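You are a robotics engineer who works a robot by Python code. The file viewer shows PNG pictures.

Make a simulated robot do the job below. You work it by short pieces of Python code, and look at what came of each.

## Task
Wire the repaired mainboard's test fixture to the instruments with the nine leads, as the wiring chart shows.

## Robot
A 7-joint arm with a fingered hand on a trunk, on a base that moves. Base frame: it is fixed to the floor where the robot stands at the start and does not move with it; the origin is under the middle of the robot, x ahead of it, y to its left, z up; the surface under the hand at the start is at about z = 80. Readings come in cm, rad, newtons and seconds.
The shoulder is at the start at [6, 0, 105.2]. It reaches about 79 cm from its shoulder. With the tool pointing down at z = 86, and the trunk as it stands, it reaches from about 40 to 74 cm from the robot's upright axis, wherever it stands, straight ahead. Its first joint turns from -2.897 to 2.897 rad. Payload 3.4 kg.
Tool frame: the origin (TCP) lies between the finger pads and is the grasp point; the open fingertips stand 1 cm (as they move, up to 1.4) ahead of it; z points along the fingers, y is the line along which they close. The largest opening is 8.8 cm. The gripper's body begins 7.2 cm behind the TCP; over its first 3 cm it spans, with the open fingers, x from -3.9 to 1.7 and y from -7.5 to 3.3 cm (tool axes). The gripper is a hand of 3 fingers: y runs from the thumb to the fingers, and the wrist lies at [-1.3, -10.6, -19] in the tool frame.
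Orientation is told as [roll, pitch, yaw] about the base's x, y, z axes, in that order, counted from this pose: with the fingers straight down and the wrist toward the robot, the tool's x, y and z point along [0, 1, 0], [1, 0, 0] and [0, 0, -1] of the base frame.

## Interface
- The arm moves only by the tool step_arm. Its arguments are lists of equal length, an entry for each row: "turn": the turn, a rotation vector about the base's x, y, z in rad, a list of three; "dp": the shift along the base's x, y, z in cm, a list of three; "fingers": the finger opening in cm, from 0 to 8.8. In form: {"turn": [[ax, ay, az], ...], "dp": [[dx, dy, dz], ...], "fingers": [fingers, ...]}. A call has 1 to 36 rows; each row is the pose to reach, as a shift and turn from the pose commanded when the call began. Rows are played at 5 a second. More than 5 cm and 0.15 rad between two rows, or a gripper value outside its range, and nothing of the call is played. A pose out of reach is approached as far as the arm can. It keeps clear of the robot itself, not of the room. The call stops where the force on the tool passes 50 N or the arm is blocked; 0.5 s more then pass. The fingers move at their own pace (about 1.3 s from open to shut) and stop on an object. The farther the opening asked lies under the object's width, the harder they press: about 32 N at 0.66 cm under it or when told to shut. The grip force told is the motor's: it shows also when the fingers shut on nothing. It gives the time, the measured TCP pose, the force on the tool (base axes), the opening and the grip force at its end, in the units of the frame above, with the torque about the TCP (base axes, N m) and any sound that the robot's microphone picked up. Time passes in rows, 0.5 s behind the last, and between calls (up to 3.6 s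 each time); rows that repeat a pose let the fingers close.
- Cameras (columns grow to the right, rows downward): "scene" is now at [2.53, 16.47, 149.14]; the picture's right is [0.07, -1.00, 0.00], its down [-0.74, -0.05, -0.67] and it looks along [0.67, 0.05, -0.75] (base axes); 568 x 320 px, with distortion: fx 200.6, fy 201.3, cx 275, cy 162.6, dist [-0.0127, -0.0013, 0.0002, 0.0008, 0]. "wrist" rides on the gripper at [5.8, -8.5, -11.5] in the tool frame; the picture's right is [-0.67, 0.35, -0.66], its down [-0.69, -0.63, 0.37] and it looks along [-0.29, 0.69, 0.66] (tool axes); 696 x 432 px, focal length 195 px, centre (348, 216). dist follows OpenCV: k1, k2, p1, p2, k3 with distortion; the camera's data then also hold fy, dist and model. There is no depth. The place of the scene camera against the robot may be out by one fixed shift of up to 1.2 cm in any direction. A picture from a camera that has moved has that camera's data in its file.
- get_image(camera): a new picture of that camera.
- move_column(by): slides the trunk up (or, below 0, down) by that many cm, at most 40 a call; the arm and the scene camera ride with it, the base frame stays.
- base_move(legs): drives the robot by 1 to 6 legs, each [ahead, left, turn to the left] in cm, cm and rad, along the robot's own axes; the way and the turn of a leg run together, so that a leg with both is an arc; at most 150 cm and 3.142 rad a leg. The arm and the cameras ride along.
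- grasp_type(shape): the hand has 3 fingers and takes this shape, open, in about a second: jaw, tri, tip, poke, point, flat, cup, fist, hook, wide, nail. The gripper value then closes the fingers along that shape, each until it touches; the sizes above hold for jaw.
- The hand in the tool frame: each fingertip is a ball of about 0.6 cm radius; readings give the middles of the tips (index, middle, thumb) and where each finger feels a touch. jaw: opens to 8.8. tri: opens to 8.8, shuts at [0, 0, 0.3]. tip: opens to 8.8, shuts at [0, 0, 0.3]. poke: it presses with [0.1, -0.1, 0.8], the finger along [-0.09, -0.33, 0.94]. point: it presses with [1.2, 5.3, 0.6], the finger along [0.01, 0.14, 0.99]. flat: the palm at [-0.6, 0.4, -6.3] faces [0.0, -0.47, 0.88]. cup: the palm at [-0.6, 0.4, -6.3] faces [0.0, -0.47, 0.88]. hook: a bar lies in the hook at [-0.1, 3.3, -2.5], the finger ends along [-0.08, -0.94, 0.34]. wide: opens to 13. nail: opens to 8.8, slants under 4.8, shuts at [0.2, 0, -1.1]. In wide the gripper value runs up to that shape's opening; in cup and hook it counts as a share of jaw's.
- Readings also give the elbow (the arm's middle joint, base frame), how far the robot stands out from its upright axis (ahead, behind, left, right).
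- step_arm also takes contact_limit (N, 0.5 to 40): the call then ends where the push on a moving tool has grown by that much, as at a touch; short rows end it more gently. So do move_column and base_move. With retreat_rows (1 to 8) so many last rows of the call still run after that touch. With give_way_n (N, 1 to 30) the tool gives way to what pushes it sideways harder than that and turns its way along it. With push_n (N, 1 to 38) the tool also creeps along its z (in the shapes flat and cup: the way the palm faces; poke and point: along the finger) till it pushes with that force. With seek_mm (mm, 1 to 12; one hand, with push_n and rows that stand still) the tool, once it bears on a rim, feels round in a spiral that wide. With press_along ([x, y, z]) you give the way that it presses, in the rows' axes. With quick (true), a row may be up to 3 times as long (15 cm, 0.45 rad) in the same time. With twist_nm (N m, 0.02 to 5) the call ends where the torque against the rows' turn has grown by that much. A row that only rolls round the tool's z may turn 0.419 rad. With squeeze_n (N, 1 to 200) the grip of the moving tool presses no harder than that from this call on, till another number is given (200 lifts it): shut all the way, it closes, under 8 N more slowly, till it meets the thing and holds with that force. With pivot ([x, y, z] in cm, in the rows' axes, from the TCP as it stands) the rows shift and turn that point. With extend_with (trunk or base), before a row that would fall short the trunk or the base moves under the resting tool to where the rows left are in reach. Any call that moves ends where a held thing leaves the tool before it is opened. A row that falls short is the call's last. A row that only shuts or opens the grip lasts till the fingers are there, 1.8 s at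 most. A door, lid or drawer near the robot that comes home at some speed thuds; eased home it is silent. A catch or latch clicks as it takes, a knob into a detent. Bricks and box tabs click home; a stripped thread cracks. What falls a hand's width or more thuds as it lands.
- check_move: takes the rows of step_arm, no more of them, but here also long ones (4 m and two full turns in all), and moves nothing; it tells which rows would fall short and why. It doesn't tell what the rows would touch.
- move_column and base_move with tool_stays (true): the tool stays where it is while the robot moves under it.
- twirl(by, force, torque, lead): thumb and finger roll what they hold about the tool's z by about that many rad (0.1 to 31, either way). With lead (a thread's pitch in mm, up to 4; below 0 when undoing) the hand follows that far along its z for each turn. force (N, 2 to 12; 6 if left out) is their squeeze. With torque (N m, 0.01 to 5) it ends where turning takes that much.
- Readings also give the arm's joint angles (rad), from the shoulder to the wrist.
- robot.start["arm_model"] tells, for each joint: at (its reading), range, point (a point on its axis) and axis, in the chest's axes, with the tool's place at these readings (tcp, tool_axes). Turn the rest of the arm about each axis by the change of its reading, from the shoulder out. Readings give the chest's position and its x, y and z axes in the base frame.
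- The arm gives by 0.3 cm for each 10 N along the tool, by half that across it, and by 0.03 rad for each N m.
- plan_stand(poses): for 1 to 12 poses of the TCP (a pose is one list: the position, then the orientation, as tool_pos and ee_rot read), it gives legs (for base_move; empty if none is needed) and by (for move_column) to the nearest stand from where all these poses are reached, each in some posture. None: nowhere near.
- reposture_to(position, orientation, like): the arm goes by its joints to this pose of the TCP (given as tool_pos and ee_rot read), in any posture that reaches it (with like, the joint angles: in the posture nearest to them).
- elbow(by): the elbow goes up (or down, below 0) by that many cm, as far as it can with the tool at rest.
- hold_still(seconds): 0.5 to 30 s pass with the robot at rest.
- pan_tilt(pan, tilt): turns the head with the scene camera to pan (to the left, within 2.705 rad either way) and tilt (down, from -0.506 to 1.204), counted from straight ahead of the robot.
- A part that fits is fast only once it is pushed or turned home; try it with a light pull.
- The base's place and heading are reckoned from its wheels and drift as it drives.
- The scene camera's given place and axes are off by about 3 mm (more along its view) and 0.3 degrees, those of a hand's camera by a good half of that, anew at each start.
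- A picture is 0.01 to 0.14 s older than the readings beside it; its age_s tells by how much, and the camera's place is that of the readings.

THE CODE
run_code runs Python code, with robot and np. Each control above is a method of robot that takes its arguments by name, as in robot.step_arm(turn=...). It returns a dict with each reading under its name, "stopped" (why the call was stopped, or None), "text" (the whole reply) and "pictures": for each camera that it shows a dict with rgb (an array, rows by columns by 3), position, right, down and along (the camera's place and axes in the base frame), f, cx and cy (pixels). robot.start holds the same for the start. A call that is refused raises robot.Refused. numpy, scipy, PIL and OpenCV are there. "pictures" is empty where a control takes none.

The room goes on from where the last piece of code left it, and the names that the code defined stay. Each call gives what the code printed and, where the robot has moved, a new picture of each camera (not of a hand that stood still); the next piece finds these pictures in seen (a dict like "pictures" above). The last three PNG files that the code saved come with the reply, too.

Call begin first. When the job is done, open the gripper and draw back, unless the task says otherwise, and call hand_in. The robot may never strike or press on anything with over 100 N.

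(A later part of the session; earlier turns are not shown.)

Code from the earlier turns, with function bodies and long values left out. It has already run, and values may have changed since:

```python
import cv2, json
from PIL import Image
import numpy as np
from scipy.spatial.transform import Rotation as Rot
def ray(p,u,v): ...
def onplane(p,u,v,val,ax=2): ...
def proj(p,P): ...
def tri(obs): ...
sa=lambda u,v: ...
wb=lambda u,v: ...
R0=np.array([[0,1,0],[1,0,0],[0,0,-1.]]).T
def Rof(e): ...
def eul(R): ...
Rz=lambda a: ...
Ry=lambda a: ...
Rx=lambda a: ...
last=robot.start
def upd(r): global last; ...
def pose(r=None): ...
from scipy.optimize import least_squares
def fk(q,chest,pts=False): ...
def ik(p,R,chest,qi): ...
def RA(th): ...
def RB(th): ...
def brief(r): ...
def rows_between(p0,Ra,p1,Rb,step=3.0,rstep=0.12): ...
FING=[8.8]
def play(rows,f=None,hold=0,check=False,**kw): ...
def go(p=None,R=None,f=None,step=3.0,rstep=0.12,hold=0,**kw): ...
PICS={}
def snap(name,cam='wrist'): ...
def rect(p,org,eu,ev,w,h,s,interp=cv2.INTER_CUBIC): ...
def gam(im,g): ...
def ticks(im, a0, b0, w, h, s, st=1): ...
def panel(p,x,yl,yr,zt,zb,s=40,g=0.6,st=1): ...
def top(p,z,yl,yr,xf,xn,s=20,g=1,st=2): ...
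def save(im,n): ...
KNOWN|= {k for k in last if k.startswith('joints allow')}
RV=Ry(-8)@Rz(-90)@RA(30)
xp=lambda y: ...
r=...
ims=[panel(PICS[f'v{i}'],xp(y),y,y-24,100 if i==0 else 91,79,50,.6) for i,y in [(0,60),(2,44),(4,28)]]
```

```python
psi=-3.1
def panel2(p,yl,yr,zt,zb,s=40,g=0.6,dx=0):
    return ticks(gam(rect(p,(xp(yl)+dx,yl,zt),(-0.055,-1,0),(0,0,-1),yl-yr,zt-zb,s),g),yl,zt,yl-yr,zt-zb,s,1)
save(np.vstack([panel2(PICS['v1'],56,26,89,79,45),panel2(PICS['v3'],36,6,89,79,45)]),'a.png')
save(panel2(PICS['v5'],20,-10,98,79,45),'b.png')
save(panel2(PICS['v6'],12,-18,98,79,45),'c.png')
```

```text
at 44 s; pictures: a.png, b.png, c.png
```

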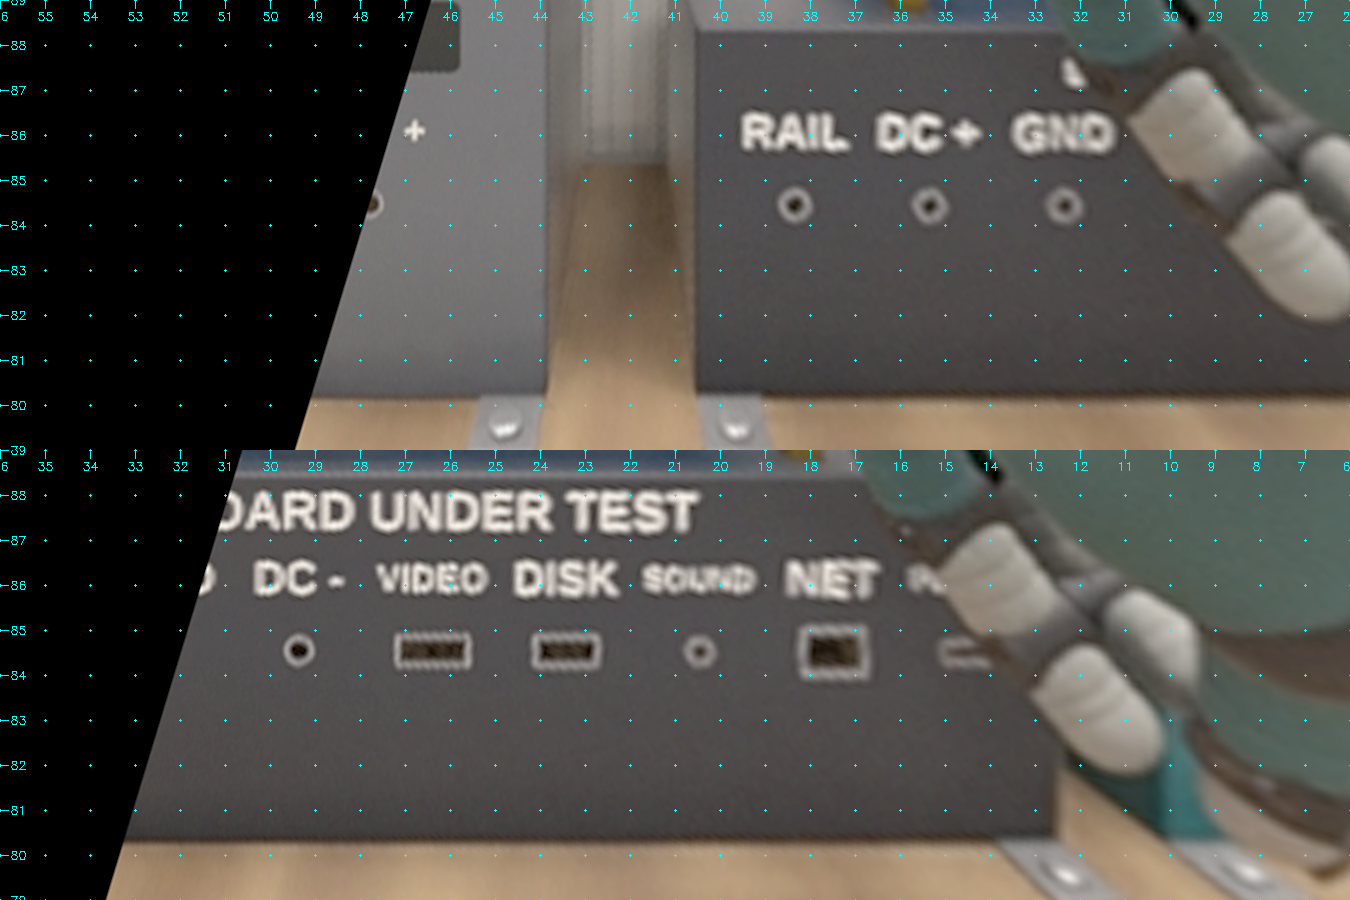

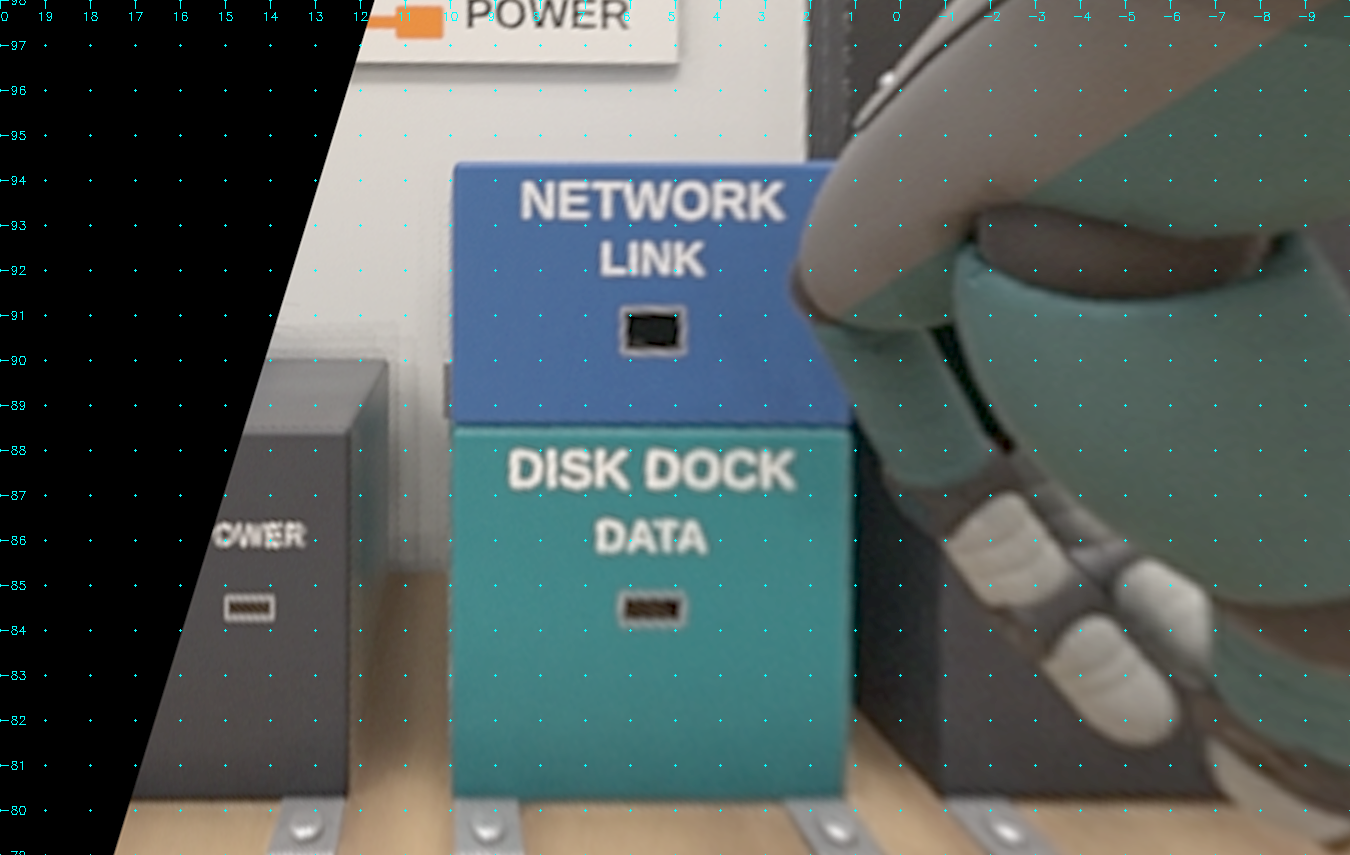

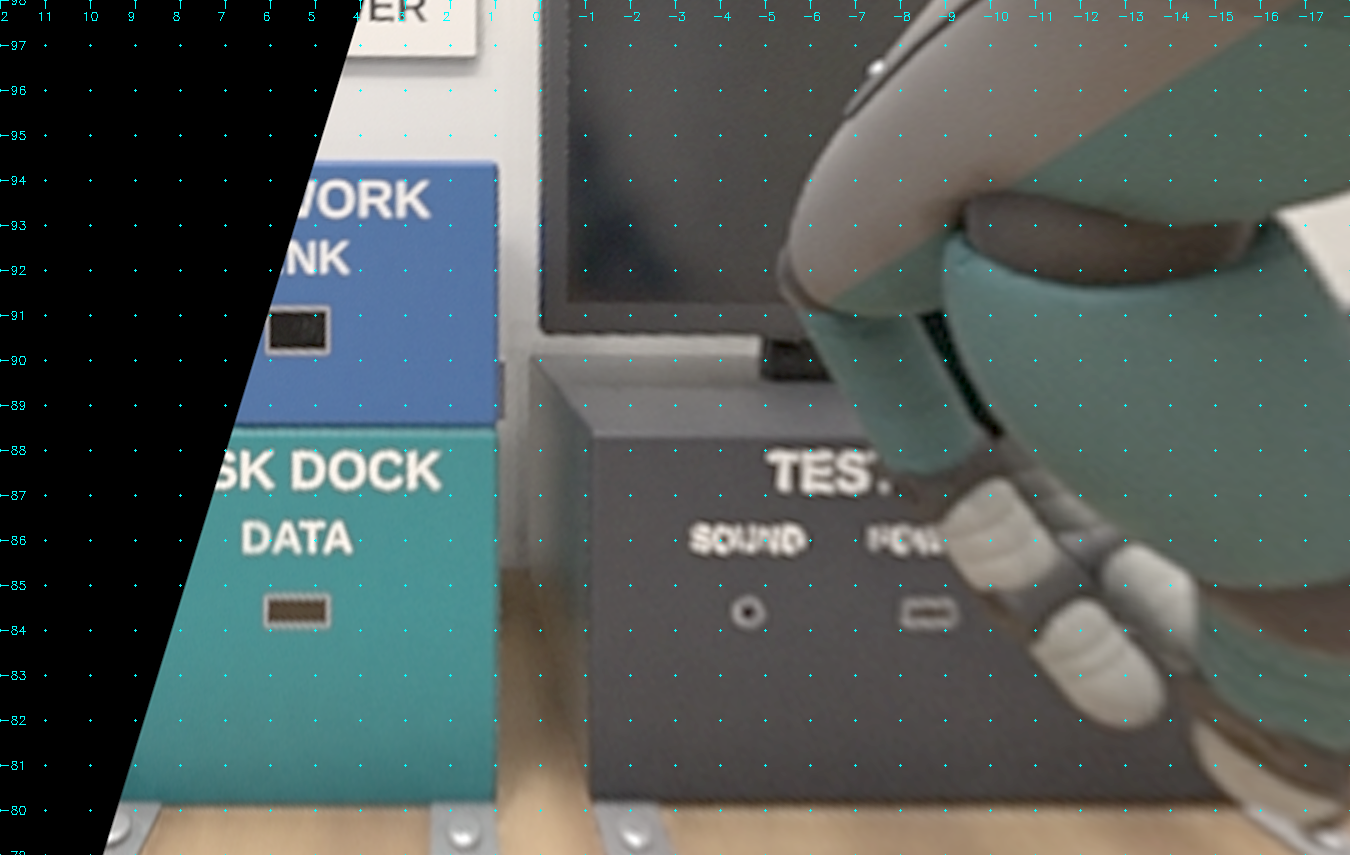

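```python
def brief(r):
    print(f"t{r['t']} p{r['tool_pos']} e{r['ee_rot']} F{r['contact_force']} T{r['ft_torque']} w{r['gripper_width']} g{r['gripper_force']} q{r['joint angles']}", ('STOP: '+str(r['stopped'])) if r['stopped'] else '')
    for k in r:
        if k not in KNOWN: print('   ',k,':',r[k])
brief(go((64,-15,88),RV,hold=1));snap('v7')
brief(go((60,-8,92),Rz(0)@R0,hold=1));snap('v8')
brief(go((62,5,90),Rz(30)@Ry(-15)@R0,hold=1));snap('v9')
brief(go((64,22,90),Rz(-40)@Ry(-15)@R0,hold=1));snap('v10')
brief(go((65,25,88),RB(20),hold=1));snap('v11')
save(panel2(PICS['v7'],6,-20,92,79,45),'a.png')
save(top(PICS['v8'],80.6,16,-20,74,42,36),'b.png')
save(panel2(PICS['v11'],48,8,95,79,32),'c.png')
```

```text
t45.7 p[63.91, -15.04, 88.03] e[-0.521, -0.137, 0.001] F[-0.2, 0.1, 0.1] T[0.0, 0.02, 0.0] w0.35 g0.2 q[-0.049, 1.124, -1.014, 1.44, 2.032, 0.569, -2.023] 
t47.2 p[59.88, -8.11, 92.19] e[0.002, 0.005, -0.005] F[-0.2, 0.6, 0.5] T[-0.01, -0.01, 0.01] w0.35 g0.0 q[0.023, 0.944, -1.023, 1.412, 1.496, 1.042, -1.414] 
t48.9 p[61.89, 4.97, 89.93] e[-0.001, -0.264, 0.527] F[0.7, 0.2, -0.3] T[0.02, 0.03, 0.02] w0.35 g0.0 q[-0.037, 0.859, -0.813, 1.621, 1.726, 1.21, -2.046] 
t51.9 p[64.19, 21.81, 90.03] e[-0.001, -0.267, -0.701] F[0.0, 0.0, 0.9] T[0.04, 0.01, 0.0] w0.35 g0.1 q[-0.986, 0.803, -0.911, 1.798, 2.574, -0.342, -1.536] 
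t54.1 p[65.11, 25.08, 87.86] e[0.351, -0.001, -1.571] F[0.8, 0.9, -0.3] T[0.0, 0.01, -0.01] w0.35 g0.0 q[-0.599, 0.826, -0.382, 1.422, 2.58, -0.937, -0.775]
at 54 s; pictures: scene, wrist, a.png, b.png, c.png
```

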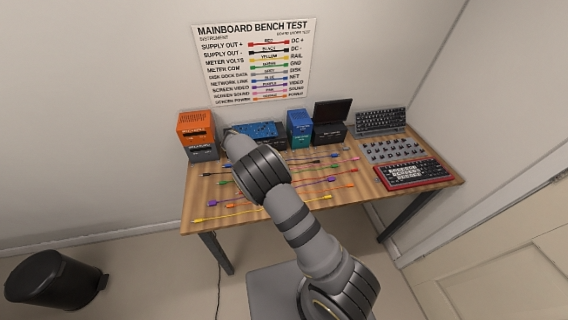

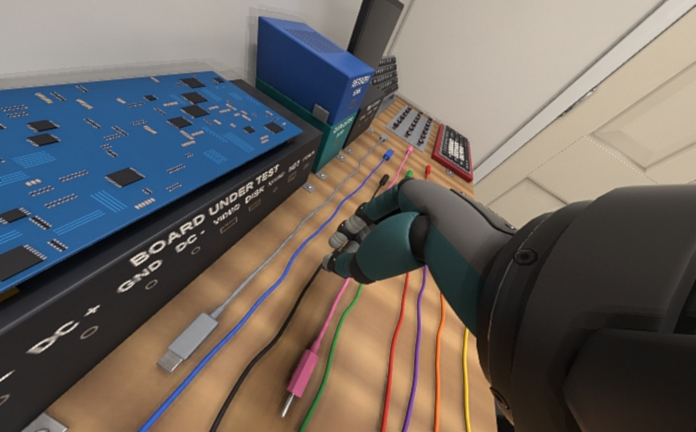

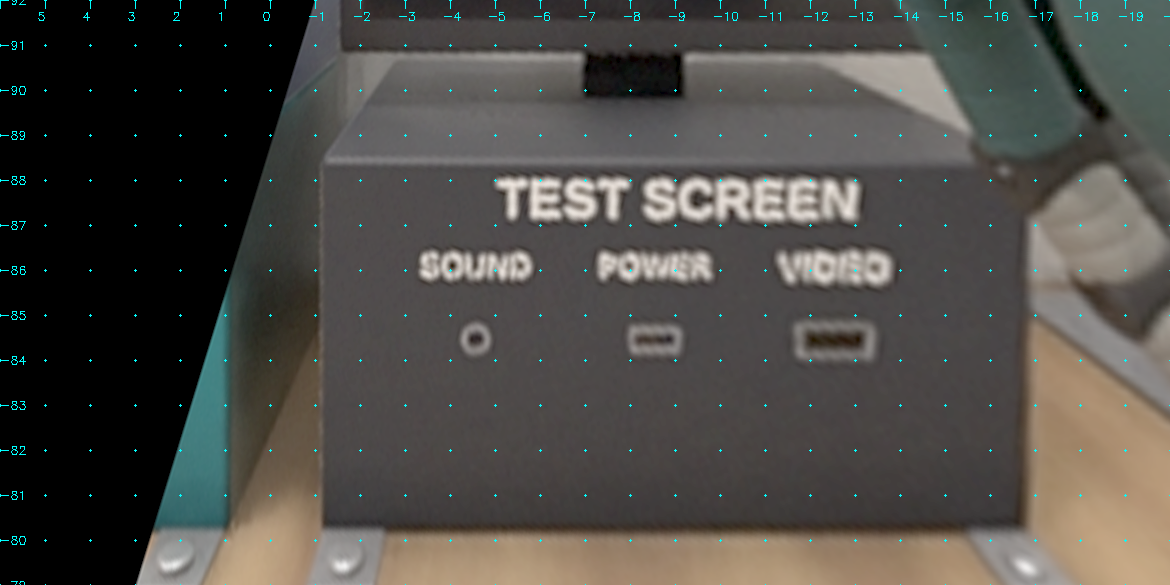

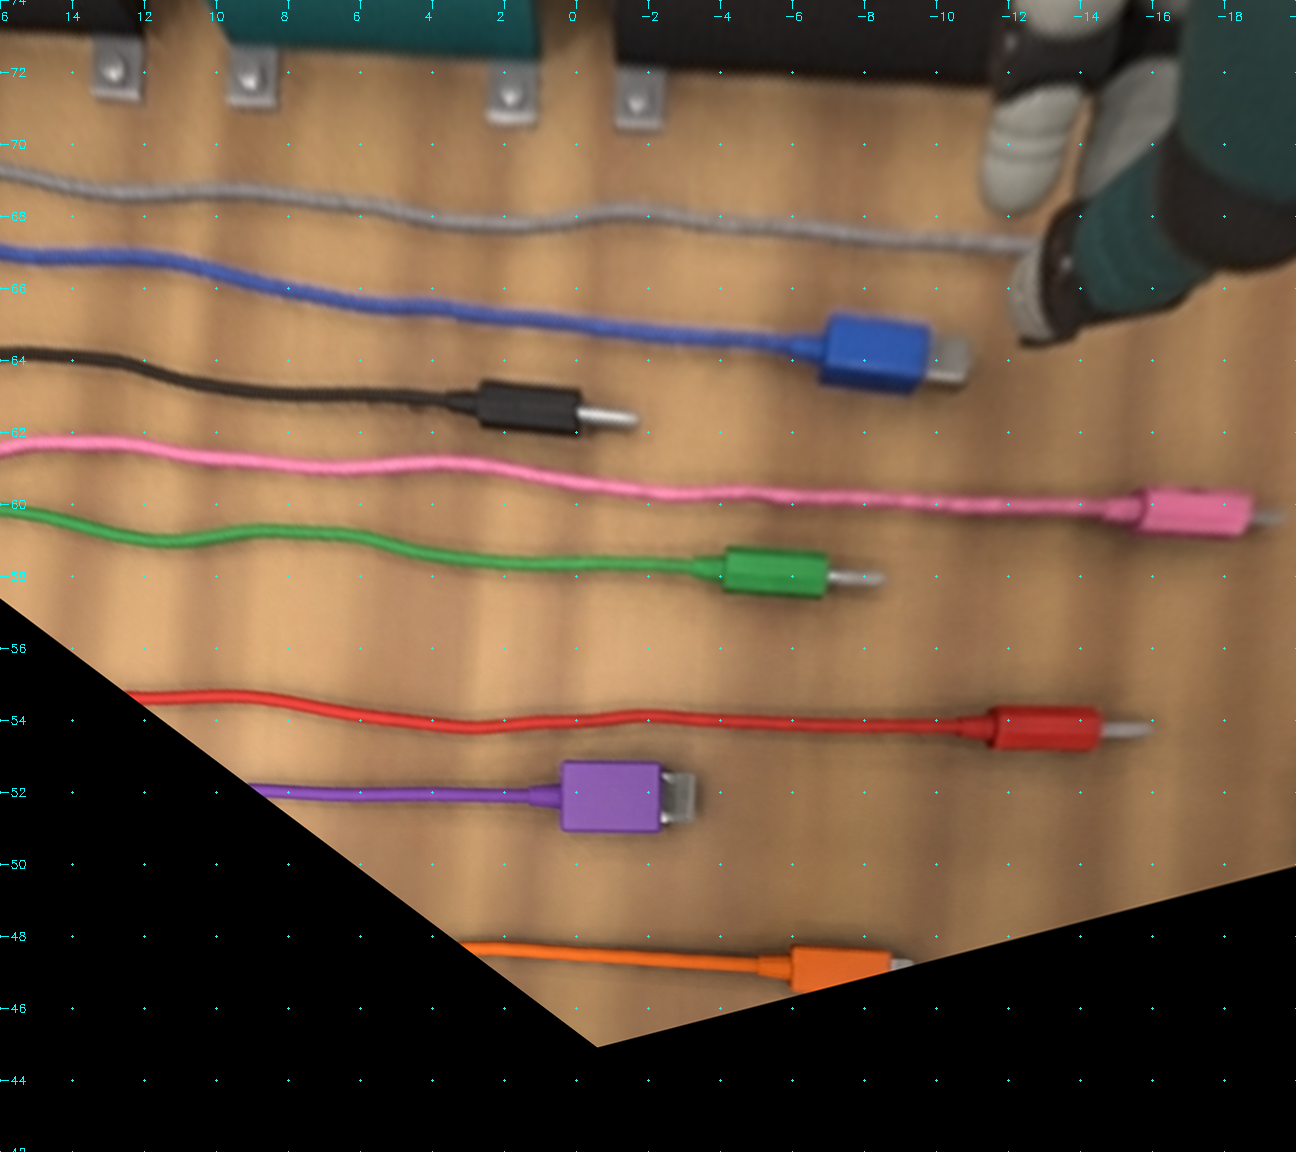

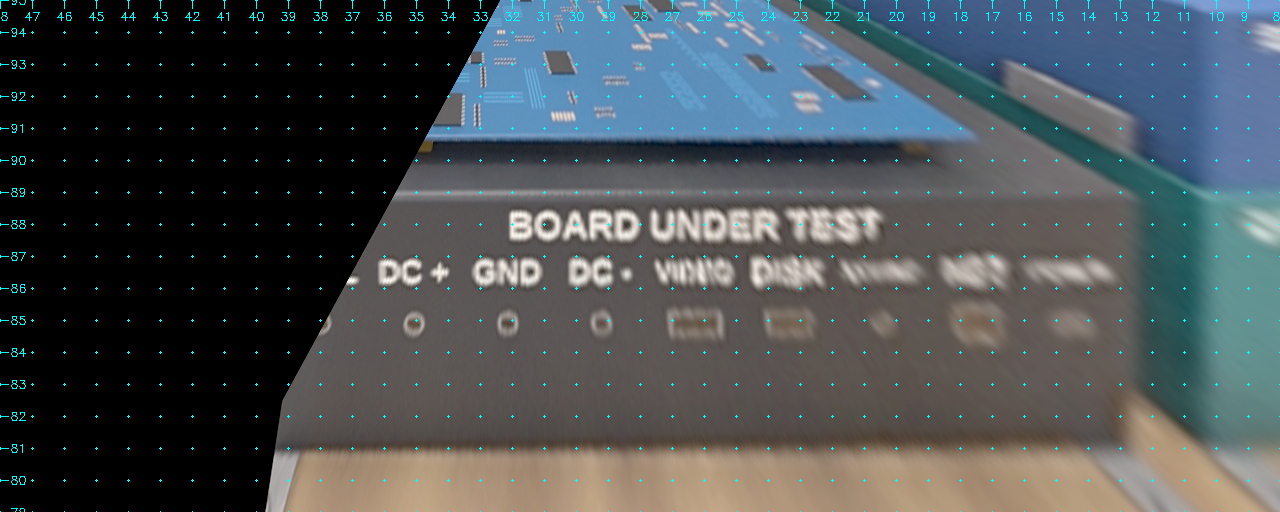

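```python
# bench frame: X into the panels (0 at the face), Y along them to the left, Z as base
SOCK={'RAIL':[38.4,84.3,'b'],'DC+':[35.4,84.3,'b'],'GND':[32.4,84.3,'b'],'DC-':[29.4,84.3,'b'],'VIDEO':[26.4,84.3,'h'],'DISK':[23.4,84.3,'u'],'SOUND':[20.4,84.3,'j'],'NET':[17.4,84.3,'n'],'POWER':[14.4,84.3,'c'],
'OUT-':[52.9,84.3,'b'],'OUT+':[47.8,84.3,'b'],'COM':[52.9,93.2,'b'],'VOLTS':[47.8,93.2,'b'],'DATA':[5.45,84.3,'u'],'LINK':[5.45,90.6,'n'],'sSOUND':[-4.6,84.3,'j'],'sPOWER':[-8.6,84.3,'c'],'sVIDEO':[-12.6,84.3,'h']}
SP={k:np.array([0,v[0],v[1]],float) for k,v in SOCK.items()}
RING={'b':(.72,.72,1),'j':(.66,.66,1),'h':(1.72,.78,0),'u':(1.52,.76,0),'n':(1.5,1.12,0),'c':(1.16,.58,0)}
BN={'R':Rz(-3.15),'t':np.array([72.75,0,0.])}
b2w=lambda P:np.array(P,float)@BN['R'].T+BN['t']
w2b=lambda P:(np.array(P,float)-BN['t'])@BN['R']
def tob(p):
    q=dict(p);q['position']=w2b(p['position'])
    for k in('right','down','along'):q[k]=BN['R'].T@p[k]
    return q
def templ(kind,s,blur):
    w,h,rd=RING[kind];W=int((w+.6)*s)//2*2+1;H=int((h+.6)*s)//2*2+1
    x,y=np.meshgrid((np.arange(W)-W//2)/s,(np.arange(H)-H//2)/s)
    d=np.hypot(x,y)-w/2 if rd else np.maximum(abs(x)-w/2,abs(y)-h/2)
    t=np.where(d>0,0,np.where(d>-.13,1,-.35)).astype(np.float32)
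    return cv2.GaussianBlur(t,(0,0),blur*s)
def findsock(pb,name,rad=.8,s=40):
    P=SP[name];kind=SOCK[name][2];uv=proj(pb,P)[0];dep=(P-pb['position'])@pb['along']
    if dep<2 or not(10<uv[0]<686 and 10<uv[1]<422):return None
    J=np.array([proj(pb,P+[0,.1,0])[0]-uv,proj(pb,P+[0,0,.1])[0]-uv])/.1
    sv=np.linalg.svd(J)[1]
    if sv[1]<4:return None
    T=templ(kind,s,.6/sv.mean());H,W=T.shape;m=int(rad*s);w=(W+2*m)/s;h=(H+2*m)/s
    im=rect(pb,P+[0,w/2,h/2],(0,-1,0),(0,0,-1),w+1e-6,h+1e-6,s).astype(np.float32)
    g=im.min(2) if name in('COM','VOLTS','DATA','LINK') else im.mean(2)
    c=cv2.matchTemplate(g,T,cv2.TM_CCOEFF_NORMED);j,i=np.unravel_index(c.argmax(),c.shape)
    if i in(0,c.shape[1]-1) or j in(0,c.shape[0]-1):return None
    di=.5*(c[j,i-1]-c[j,i+1])/(c[j,i-1]-2*c[j,i]+c[j,i+1]);dj=.5*(c[j-1,i]-c[j+1,i])/(c[j-1,i]-2*c[j,i]+c[j+1,i])
    Q=P+[0,-(i+di-m)/s,-(j+dj-m)/s]
    return proj(pb,Q)[0],float(c.max()),Q,sv[1]
OBS=[]
for n,p in PICS.items():
    pb=tob(p);o=[]
    for k in SP:
        r=findsock(pb,k)
        if r and r[1]>.62: OBS.append((n,k,r[0],r[1]));o.append(f"{k}({r[2][1]-SP[k][1]:.2f},{r[2][2]-SP[k][2]:.2f};{r[1]:.2f})")
    print(n,' '.join(o))
for n,p in list(PICS.items())[:6]:
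    tp,tR=p['tool'];print(tR.T@(p['position']-tp),tR.T@p['right'],tR.T@p['along'])
```

```text
s0 VOLTS(0.17,0.04;0.86)
s1 RAIL(0.23,-0.10;0.85) VIDEO(0.10,-0.10;0.91) DISK(0.07,-0.09;0.91) SOUND(0.04,-0.08;0.94)
v0 RAIL(-0.04,-0.06;0.62) VIDEO(-0.21,-0.07;0.67) OUT-(-0.01,0.02;0.82) OUT+(0.08,-0.01;0.82) VOLTS(0.06,-0.16;0.93)
v1 RAIL(-0.05,0.07;0.95) DC+(-0.08,0.05;0.94) GND(-0.11,0.05;0.92)
v2 RAIL(-0.03,0.14;0.92) DC+(-0.05,0.12;0.95) GND(-0.07,0.11;0.93) DC-(-0.09,0.11;0.93) VIDEO(-0.11,0.09;0.92) DISK(-0.12,0.08;0.91)
v3 DC-(0.02,0.17;0.94) VIDEO(0.01,0.17;0.92) DISK(0.01,0.16;0.93) SOUND(0.01,0.14;0.93) NET(0.01,0.14;0.90)
v4 SOUND(0.02,0.09;0.97) NET(0.01,0.08;0.94) POWER(-0.01,0.07;0.93)
v5 POWER(0.11,0.12;0.93) DATA(0.02,0.09;0.93) LINK(-0.01,0.03;0.96)
v6 DATA(-0.02,0.05;0.96) LINK(-0.05,0.04;0.83) sSOUND(-0.11,0.02;0.95) sPOWER(-0.17,-0.00;0.88)
v7 sSOUND(0.02,0.08;0.96) sPOWER(-0.00,0.07;0.91) sVIDEO(-0.04,0.05;0.91)
v8 SOUND(0.20,0.04;0.88) NET(0.19,0.03;0.84) POWER(0.20,0.01;0.80) DATA(0.08,-0.04;0.88) LINK(0.06,-0.08;0.91) sSOUND(0.05,-0.08;0.91) sPOWER(0.00,-0.10;0.83)
v9 DC-(0.55,-0.06;0.85) VIDEO(0.54,-0.06;0.88) DISK(0.46,-0.07;0.89) SOUND(0.45,-0.08;0.89) NET(0.39,-0.08;0.81) POWER(0.36,-0.07;0.84) sSOUND(0.05,-0.09;0.94) sPOWER(-0.03,-0.09;0.86) sVIDEO(-0.10,-0.10;0.88)
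v10 DC+(-0.12,0.16;0.91) GND(-0.12,0.16;0.90) DC-(-0.10,0.16;0.92) VIDEO(-0.11,0.14;0.87) DISK(-0.10,0.14;0.88) SOUND(-0.09,0.12;0.87) NET(-0.10,0.11;0.78)
v11 DC+(-0.26,0.27;0.83) GND(-0.25,0.28;0.86) DC-(-0.24,0.28;0.82) VIDEO(-0.24,0.28;0.69)
[  5.944  -8.542 -11.583] [-0.671  0.347 -0.655] [-0.285  0.695  0.66 ]
[  5.731  -8.456 -11.494] [-0.67   0.35  -0.655] [-0.282  0.695  0.661]
[  6.006  -8.505 -11.596] [-0.67   0.347 -0.656] [-0.287  0.694  0.66 ]
[  5.645  -8.573 -11.664] [-0.67   0.352 -0.654] [-0.282  0.694  0.662]
[  5.88   -8.56  -11.674] [-0.671  0.348 -0.655] [-0.284  0.695  0.661]
[  5.865  -8.426 -11.703] [-0.67   0.349 -0.655] [-0.284  0.695  0.66 ]
at 54 s; pictures: none, as the robot has not moved
```

```python
HE=np.zeros(7)
def corr(p,he=None):
    he=HE if he is None else he
    Rc=np.array([p['right'],p['down'],p['along']]).T
    u,_,vt=np.linalg.svd(Rc);Rc=u@vt
    q=dict(p);q['position']=p['position']+Rc@he[:3];Rn=Rc@Rot.from_rotvec(he[3:6]).as_matrix()
    q['right'],q['down'],q['along']=Rn.T;q['f']=p['f']*(1+he[6]);return q
OBS=[o for o in OBS if o[3]>.78]
names=list(PICS)
def model(x):
    sp={}
    for i,k in enumerate(['RAIL','DC+','GND','DC-','VIDEO','DISK','SOUND','NET','POWER']):sp[k]=np.array([0,38.4-3*i,x[0]])
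    sp['OUT-']=np.array([x[8],x[1]+5,x[0]]);sp['OUT+']=np.array([x[8],x[1],x[0]]);sp['COM']=np.array([x[8],x[1]+5,x[2]]);sp['VOLTS']=np.array([x[8],x[1],x[2]])
    sp['DATA']=np.array([x[9],x[3],x[0]]);sp['LINK']=np.array([x[9],x[3],x[4]])
    for i,k in enumerate(['sSOUND','sPOWER','sVIDEO']):sp[k]=np.array([x[10],x[5]-4*i,x[0]])
    return sp
def res(x,sig):
    sp=model(x);R=Rz(x[11]);t=np.array([x[6],x[7],0]);he=x[12:19];d=x[19:].reshape(-1,6);out=[]
    cp={n:corr(PICS[n],he+np.r_[d[i],0]) for i,n in enumerate(names)}
    for n,k,uv,c in OBS: out+=list((proj(cp[n],R@sp[k]+t)[0]-uv)/.15)
    return np.r_[out,he[:3]/.2,he[3:6]/.004,he[6]/.002,(d[:,:3]/sig).ravel(),(d[:,3:]/(sig/60)).ravel(),x[8:11]/.03]
for sig in(.003,.05):
    x0=np.r_[84.3,47.8,93.2,5.45,90.6,-4.6,72.75,0,0,0,0,-3.15,np.zeros(7),np.zeros(6*len(names))]
    s=least_squares(res,x0,args=(sig,),loss='soft_l1');x=s.x
    print(sig,x[:19].round(4).tolist(),'px rms',np.sqrt(np.mean(s.fun[:2*len(OBS)]**2))*.15);print(x[19:].reshape(-1,6)[:,:3].std(0))
```

```text
0.003 [84.6488, 47.8908, 93.2905, 5.4297, 90.8775, -4.6003, 72.4064, -0.0633, -0.0836, 0.0391, -0.0174, -3.2571, 0.1801, 0.2336, -0.2671, 0.0037, 0.0006, -0.0007, 0.0044] px rms 0.4048722186277158
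[0.019 0.013 0.003]
0.05 [84.5515, 47.8614, 93.2754, 5.3891, 90.7635, -4.6225, 72.458, -0.0853, 0.0018, -0.0075, -0.0066, -3.2982, 0.0767, 0.1379, -0.139, -0.001, 0.0027, -0.0007, 0.0011] px rms 0.04680028811245528
[0.044 0.045 0.039]
at 54 s; pictures: none, as the robot has not moved
```

```python
HE=x[12:19].copy();SP=model(x)
for k in SP:SP[k][0]=0
BN={'R':Rz(x[11]),'t':np.array([x[6],x[7],0])}
DEL={n:x[19:].reshape(-1,6)[i] for i,n in enumerate(names)}
PB={n:tob(corr(PICS[n],HE+np.r_[DEL[n],0])) for n in names}
def virt(pb,C,size=6,n=400,up=(0,0,1),g=.8):
    # a virtual camera at the same place that looks at C
    C=np.array(C,float);d=C-pb['position'];d/=np.linalg.norm(d);r=np.cross(d,up);r/=np.linalg.norm(r);dn=np.cross(d,r)
    im=gam(rect(pb,C-r*size/2-dn*size/2,r,dn,size+1e-6,size+1e-6,n/size),g)
    D=np.linalg.norm(C-pb['position'])
    return im,dict(position=pb['position'],right=r,down=dn,along=d,f=D*n/size,cx=n/2-.5,cy=n/2-.5,rgb=im)
PL0={'greyL':(71.4,33.6),'greyR':(67.2,-15.5),'blueL':(70.5,41),'blueR':(64.5,-8.3),'blackL':(67.9,50.8),'blackR':(62.9,1.2),'pinkL':(62.7,32.5),'pinkR':(60,-17.3),'greenL':(61.7,44),'greenR':(58.3,-5.7),'redL':(54.9,36.5),'redR':(54,-13),'purpleL':(52.8,48.6),'purpleR':(52,-1.1),'orangeL':(50,42),'orangeR':(47.3,-7.2),'yellowL':(46.5,53),'yellowR':(44.3,4)}
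def views(C,k=3,P=None):
    P=P or PB;o=[]
    for n,pb in P.items():
        uv=proj(pb,C)[0];dep=(C-pb['position'])@pb['along']
        if dep>2 and 25<uv[0]<315 and 25<uv[1]<407:o.append((dep,n))
    return [n for d,n in sorted(o)[:k]]
rowsI=[]
for k in ['greyL','blueR','pinkL','purpleR','orangeL','blackR']:
    C=w2b([*PL0[k],80.9]);vs=views(C,4);print(k,C,vs)
    ims=[virt(PB[n],C,6,330)[0] for n in vs];ims+=[np.zeros((330,330,3),np.uint8)]*(4-len(ims));rowsI.append(np.hstack(ims))
save(np.vstack(rowsI[:3]),'a.png');save(np.vstack(rowsI[3:]),'b.png')
```

```text
greyL [-2.994 33.569 80.9  ] ['v10', 'v11', 'v2', 'v1']
blueR [-7.472 -8.659 80.9  ] ['v7', 'v6', 'v5', 'v8']
pinkL [-11.617  31.97   80.9  ] ['v2', 'v10', 'v1', 'v11']
purpleR [-20.366  -2.19   80.9  ] ['v8']
orangeL [-24.842  40.724  80.9  ] ['s0', 's1']
blackR [-9.616  0.733 80.9  ] ['v6', 'v5', 'v4', 'v9']
at 54 s; pictures: a.png, b.png
```

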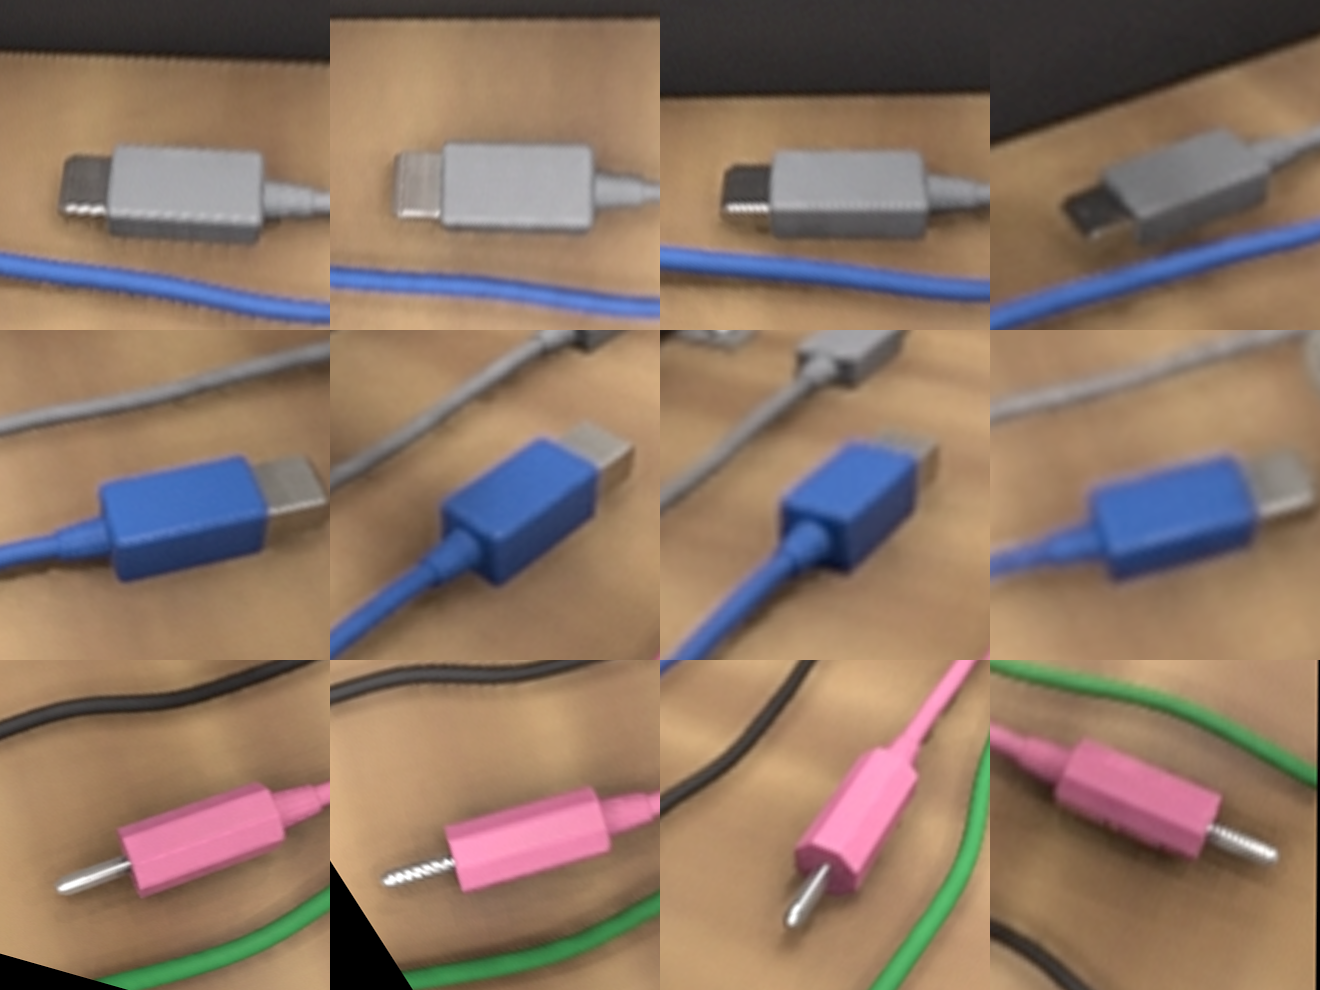

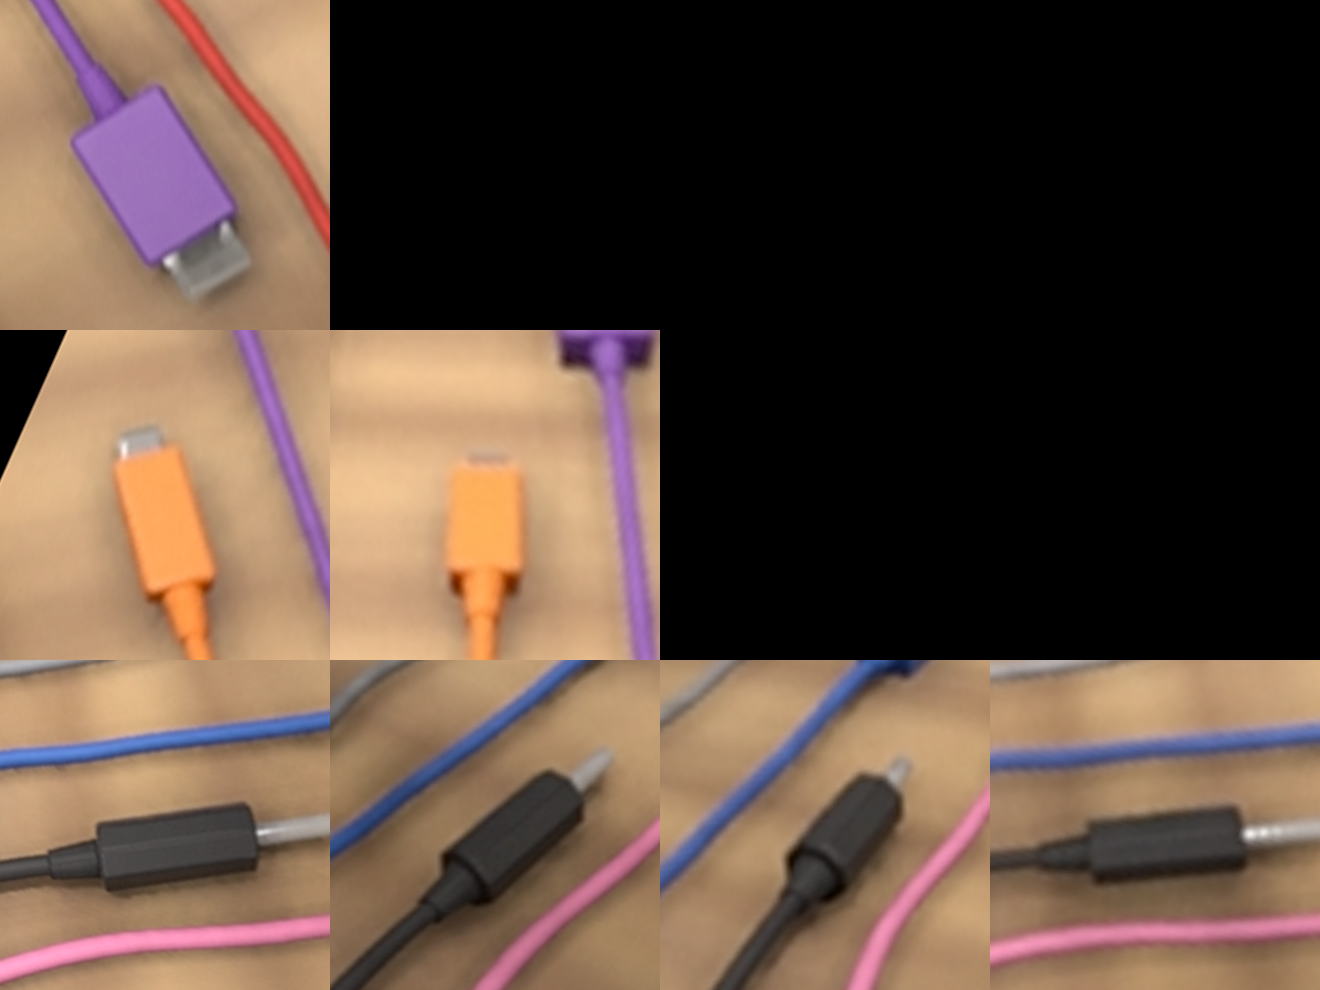

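```python
# plug frame: origin at the middle of the body's front face, x toward the nose, z up
DIM={'grey':dict(L=2.7,w=1.55,h=.8,oct=0,nl=.9,nw=1.2,nh=.45),'blue':dict(L=2.7,w=1.5,h=1.3,oct=0,nl=1.2,nw=1.17,nh=.8),'purple':dict(L=2.7,w=1.9,h=1.0,oct=0,nl=.9,nw=1.4,nh=.45),
'orange':dict(L=2.7,w=1.2,h=.7,oct=0,nl=.65,nw=.83,nh=.25),'pink':dict(L=2.7,w=1.1,h=1.1,oct=1,nl=1.4,nw=.35,nh=.35)}
for c in('red','black','green','yellow'):DIM[c]=dict(L=2.7,w=1.2,h=1.2,oct=1,nl=1.6,nw=.4,nh=.4)
def sec(w,h,oc):
    if oc:
        a=np.pi/8+np.arange(8)*np.pi/4;return np.c_[np.cos(a)*w/2,np.sin(a)*h/2]/np.cos(np.pi/8)
    return np.array([[w,h],[-w,h],[-w,-h],[w,-h]])/2
def prism(x0,x1,s0,s1=None):
    s1=s0 if s1 is None else s1
    return np.vstack([np.c_[np.full(len(s0),x0),s0],np.c_[np.full(len(s1),x1),s1]])
def parts(d):
    return [prism(-d['L'],0,sec(d['w'],d['h'],d['oct'])),prism(-d['L']-.9,-d['L'],sec(.45,.45,1),sec(.62,.62,1)),prism(0,d['nl'],sec(d['nw'],d['nh'],d['oct']))]
def sdpoly(Q,V):
    H=V[cv2.convexHull(V.astype(np.float32),returnPoints=False)[:,0]];E=np.roll(H,-1,0)-H
    D=Q[:,None]-H[None];t=np.clip((D*E).sum(2)/((E*E).sum(1)+1e-9),0,1);dist=np.linalg.norm(D-t[...,None]*E,axis=2).min(1)
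    cr=E[None,:,0]*D[...,1]-E[None,:,1]*D[...,0];ins=(cr>0).all(1)|(cr<0).all(1)
    return np.where(ins,-dist,dist)
def edgefit(vps,build,x0,prior,iters=(.3,.2,.12,.08),usep=(0,1,2),masks=None):
    # build(x)-> list of convex point sets; search colour edges across the outline
    x=np.array(x0,float);labs=[cv2.GaussianBlur(cv2.cvtColor(v['rgb'],cv2.COLOR_RGB2LAB).astype(np.float32),(0,0),1.2)*np.array([.6,1.5,1.5],np.float32) for v in vps]
    for rad in iters:
        P=build(x);Qs=[]
        for vi,(v,lab) in enumerate(zip(vps,labs)):
            pp=[proj(v,a) for a in P];sc=v['f']/np.linalg.norm(P[0].mean(0)-v['position']);pts=[];nr=[]
            for i in usep:
                H=pp[i][cv2.convexHull(pp[i].astype(np.float32),returnPoints=False)[:,0]];c=H.mean(0)
                for a,b in zip(H,np.roll(H,-1,0)):
                    l=np.linalg.norm(b-a)
                    if l<6:continue
                    n=np.array([b[1]-a[1],a[0]-b[0]])/l;n*=np.sign(n@(a-c))
                    for t in np.arange(3,l-2,4)/l:pts.append(np.r_[a+(b-a)*t,i]);nr.append(n)
            pts=np.array(pts);nr=np.array(nr);ok=np.ones(len(pts),bool)
            for j in range(len(pp)):ok&=(pts[:,2]==j)|(sdpoly(pts[:,:2],pp[j])>3)
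            if masks is not None:
                m=masks[vi];ok&=~m[np.clip(pts[:,1].astype(int),0,m.shape[0]-1),np.clip(pts[:,0].astype(int),0,m.shape[1]-1)]
            pts=pts[ok,:2];nr=nr[ok];ts=np.arange(-rad*sc-2,rad*sc+2.01,.5)
            G=(pts[:,None]+ts[None,:,None]*nr[:,None]).astype(np.float32);c=cv2.remap(lab,G[...,0],G[...,1],cv2.INTER_LINEAR,borderMode=cv2.BORDER_REPLICATE)
            g=np.linalg.norm(c[:,8:]-c[:,:-8],axis=2);tt=ts[4:-4];k=(g*np.exp(-.5*(tt/(rad*sc*1.2))**2)).argmax(1);gm=g[np.arange(len(k)),k]
            ok=(gm>4)&(k>0)&(k<len(tt)-1);Qs.append(((pts+tt[k][:,None]*nr)[ok],sc,np.minimum(gm[ok]/14,1)))
        def f(x):
            P=build(x);o=[]
            for v,(Q,sc,w) in zip(vps,Qs):o.append(w*np.min([sdpoly(Q,proj(v,a)) for a in P],0)/sc/.03)
            return np.r_[np.concatenate(o),(x-x0)/prior]
        s=least_squares(f,x,loss='cauchy',x_scale=prior,max_nfev=15);x=s.x
    return x,float(np.median(abs(s.fun))*.03)
def draw(v,P,col=(0,255,0)):
    im=v['rgb'].copy()
    for a in P:
        h=cv2.convexHull(proj(v,a).astype(np.float32))[:,0];cv2.polylines(im,[(h*16).round().astype(np.int32)],True,col,1,cv2.LINE_AA,4)
    return im
rowsI=[]
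for k in ['greyL','blueR','pinkL','blackR','greenR','redL']:
    col=k[:-1];C=w2b([*PL0[k],80.9]);vs=views(C,4);vps=[virt(PB[n],C,7,330)[1] for n in vs];sg=1 if k[-1]=='L' else -1;d0=DIM[col]
    def build(x):
        d=dict(d0,L=x[4],w=x[5],h=x[5] if d0['oct'] else x[6],nl=x[7]);return [a@Rz(x[3]).T+x[:3] for a in parts(d)]
    xx,e=edgefit(vps,build,np.r_[C[0],C[1]+sg*1.35,80.35+d0['h']/2,sg*90+(8 if k=='pinkL' else 0)*0,d0['L'],d0['w'],d0['h'],d0['nl']],np.array([1,1,.5,20,.3,.3,.3,.3]),iters=(.45,.3,.2,.12,.08))
    print(k,xx,e,'bottom',xx[2]-(xx[5] if d0['oct'] else xx[6])/2)
    ims=[draw(v,build(xx)) for v in vps];ims+=[np.zeros((330,330,3),np.uint8)]*(4-len(ims));rowsI.append(np.hstack(ims))
save(np.vstack(rowsI[:3]),'a.png');save(np.vstack(rowsI[3:]),'b.png')
```

```text
greyL [-3.328 34.575 80.856 88.347  2.754  1.461  0.155  0.684] 0.006298373708508044 bottom 80.77788862419797
blueR [ -7.528 -10.196  81.112 -93.129   2.682   2.312   2.03    0.959] 0.011002794886521816 bottom 80.09676306409362
pinkL [-11.988  32.847  80.663  89.907   2.806   1.202   1.1     1.089] 0.010317313276625427 bottom 80.0617519317262
blackR [-10.034  -0.762  80.714 -92.143   2.742   1.148   1.2     1.646] 0.012637246893676707 bottom 80.14027526204399
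greenR [-14.121  -7.834  80.693 -90.457   2.789   1.139   1.2     1.607] 0.014218787833273799 bottom 80.12327198162649
redL [-19.939  36.591  80.529  92.495   2.754   1.15    1.2     1.624] 0.00662128069861509 bottom 79.95466204563078
at 54 s; pictures: a.png, b.png
```

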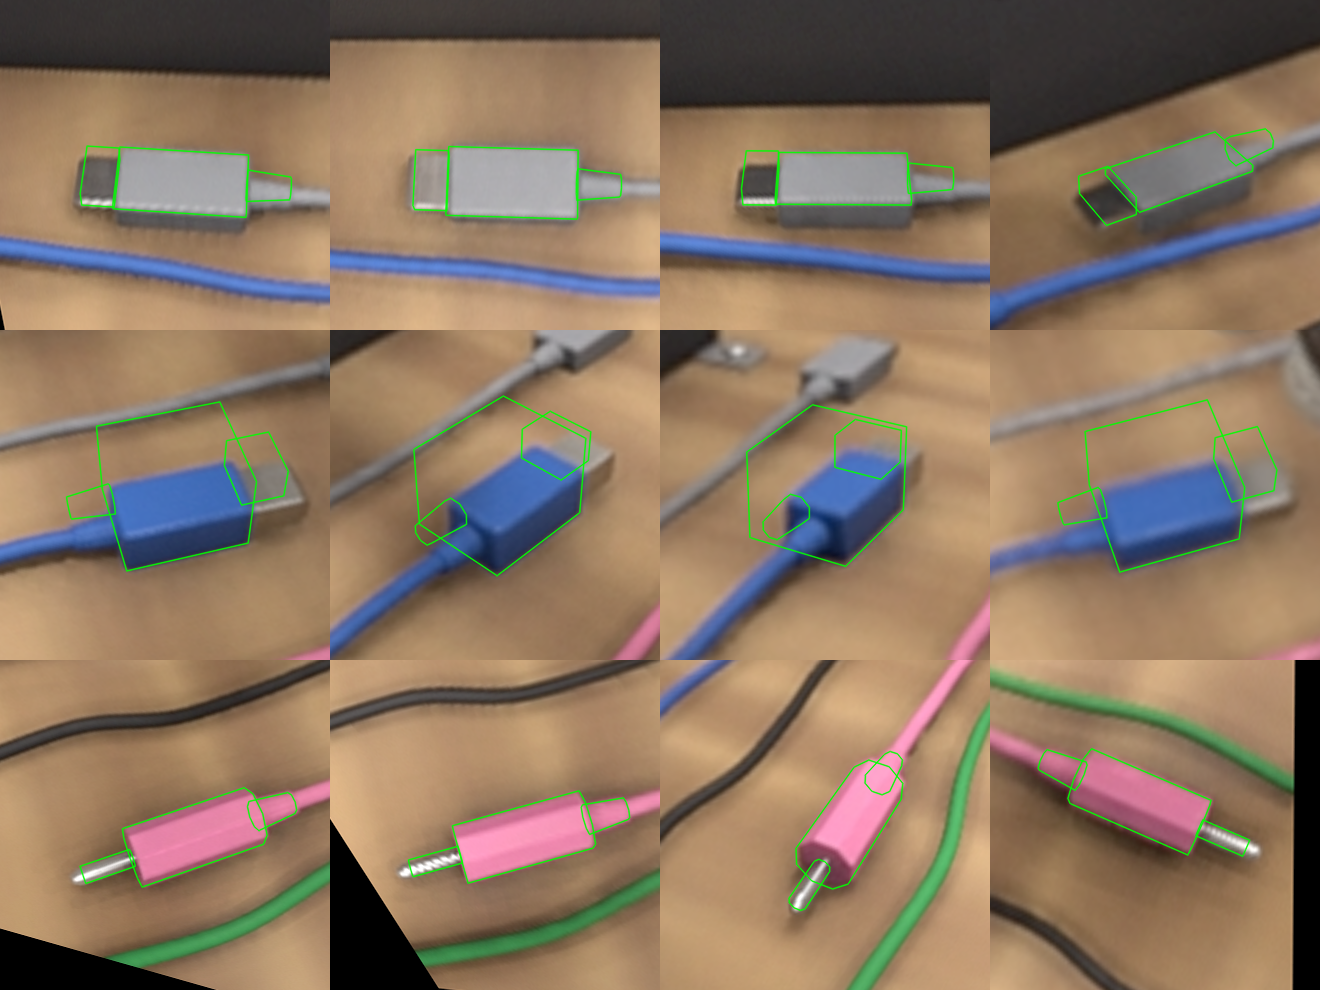

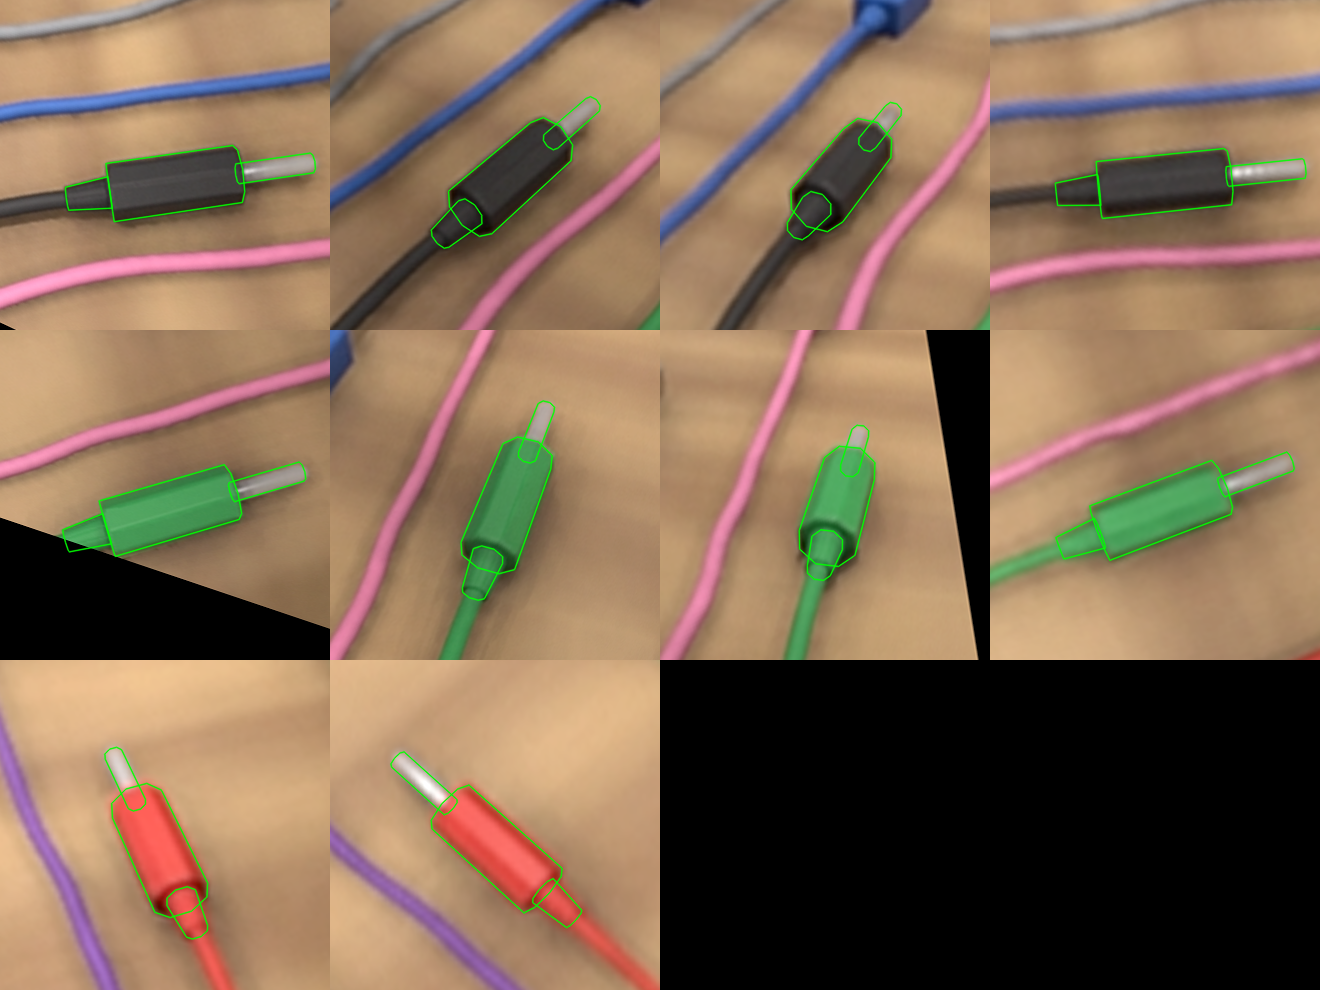

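```python
brief(go((52,25,105),Rz(0)@R0,f=2.5))
Rs=Ry(-45)@Rx(80)@R0
print(go((36,38,126),Rs,check=True)['text'])
print(seen['scene']['position'])
```

```text
t57.5 p[51.77, 25.08, 104.94] e[-0.002, 0.004, -0.001] F[0.5, 0.7, -0.3] T[-0.01, -0.03, 0.01] w2.28 g0.2 q[-0.599, -0.182, -0.431, 2.084, 2.854, -0.602, -2.813] 
would fall short: row 12, 13, 14 (row 12: joint 4 at its end (1 is at the shoulder); short by 1.0 cm and 0.052 rad; the last pose is in reach with the trunk moved by -5.0 cm; with extend_with the robot looks for a place from which the rows are in reach)
fingertips at the last pose, as now bent (base frame): [[37.2, 38.4, 127.7], [38.1, 38.2, 126.6], [34.9, 38.3, 124.6]]
[  8.48  34.09 149.04]
at 58 s; pictures: scene, wrist
```

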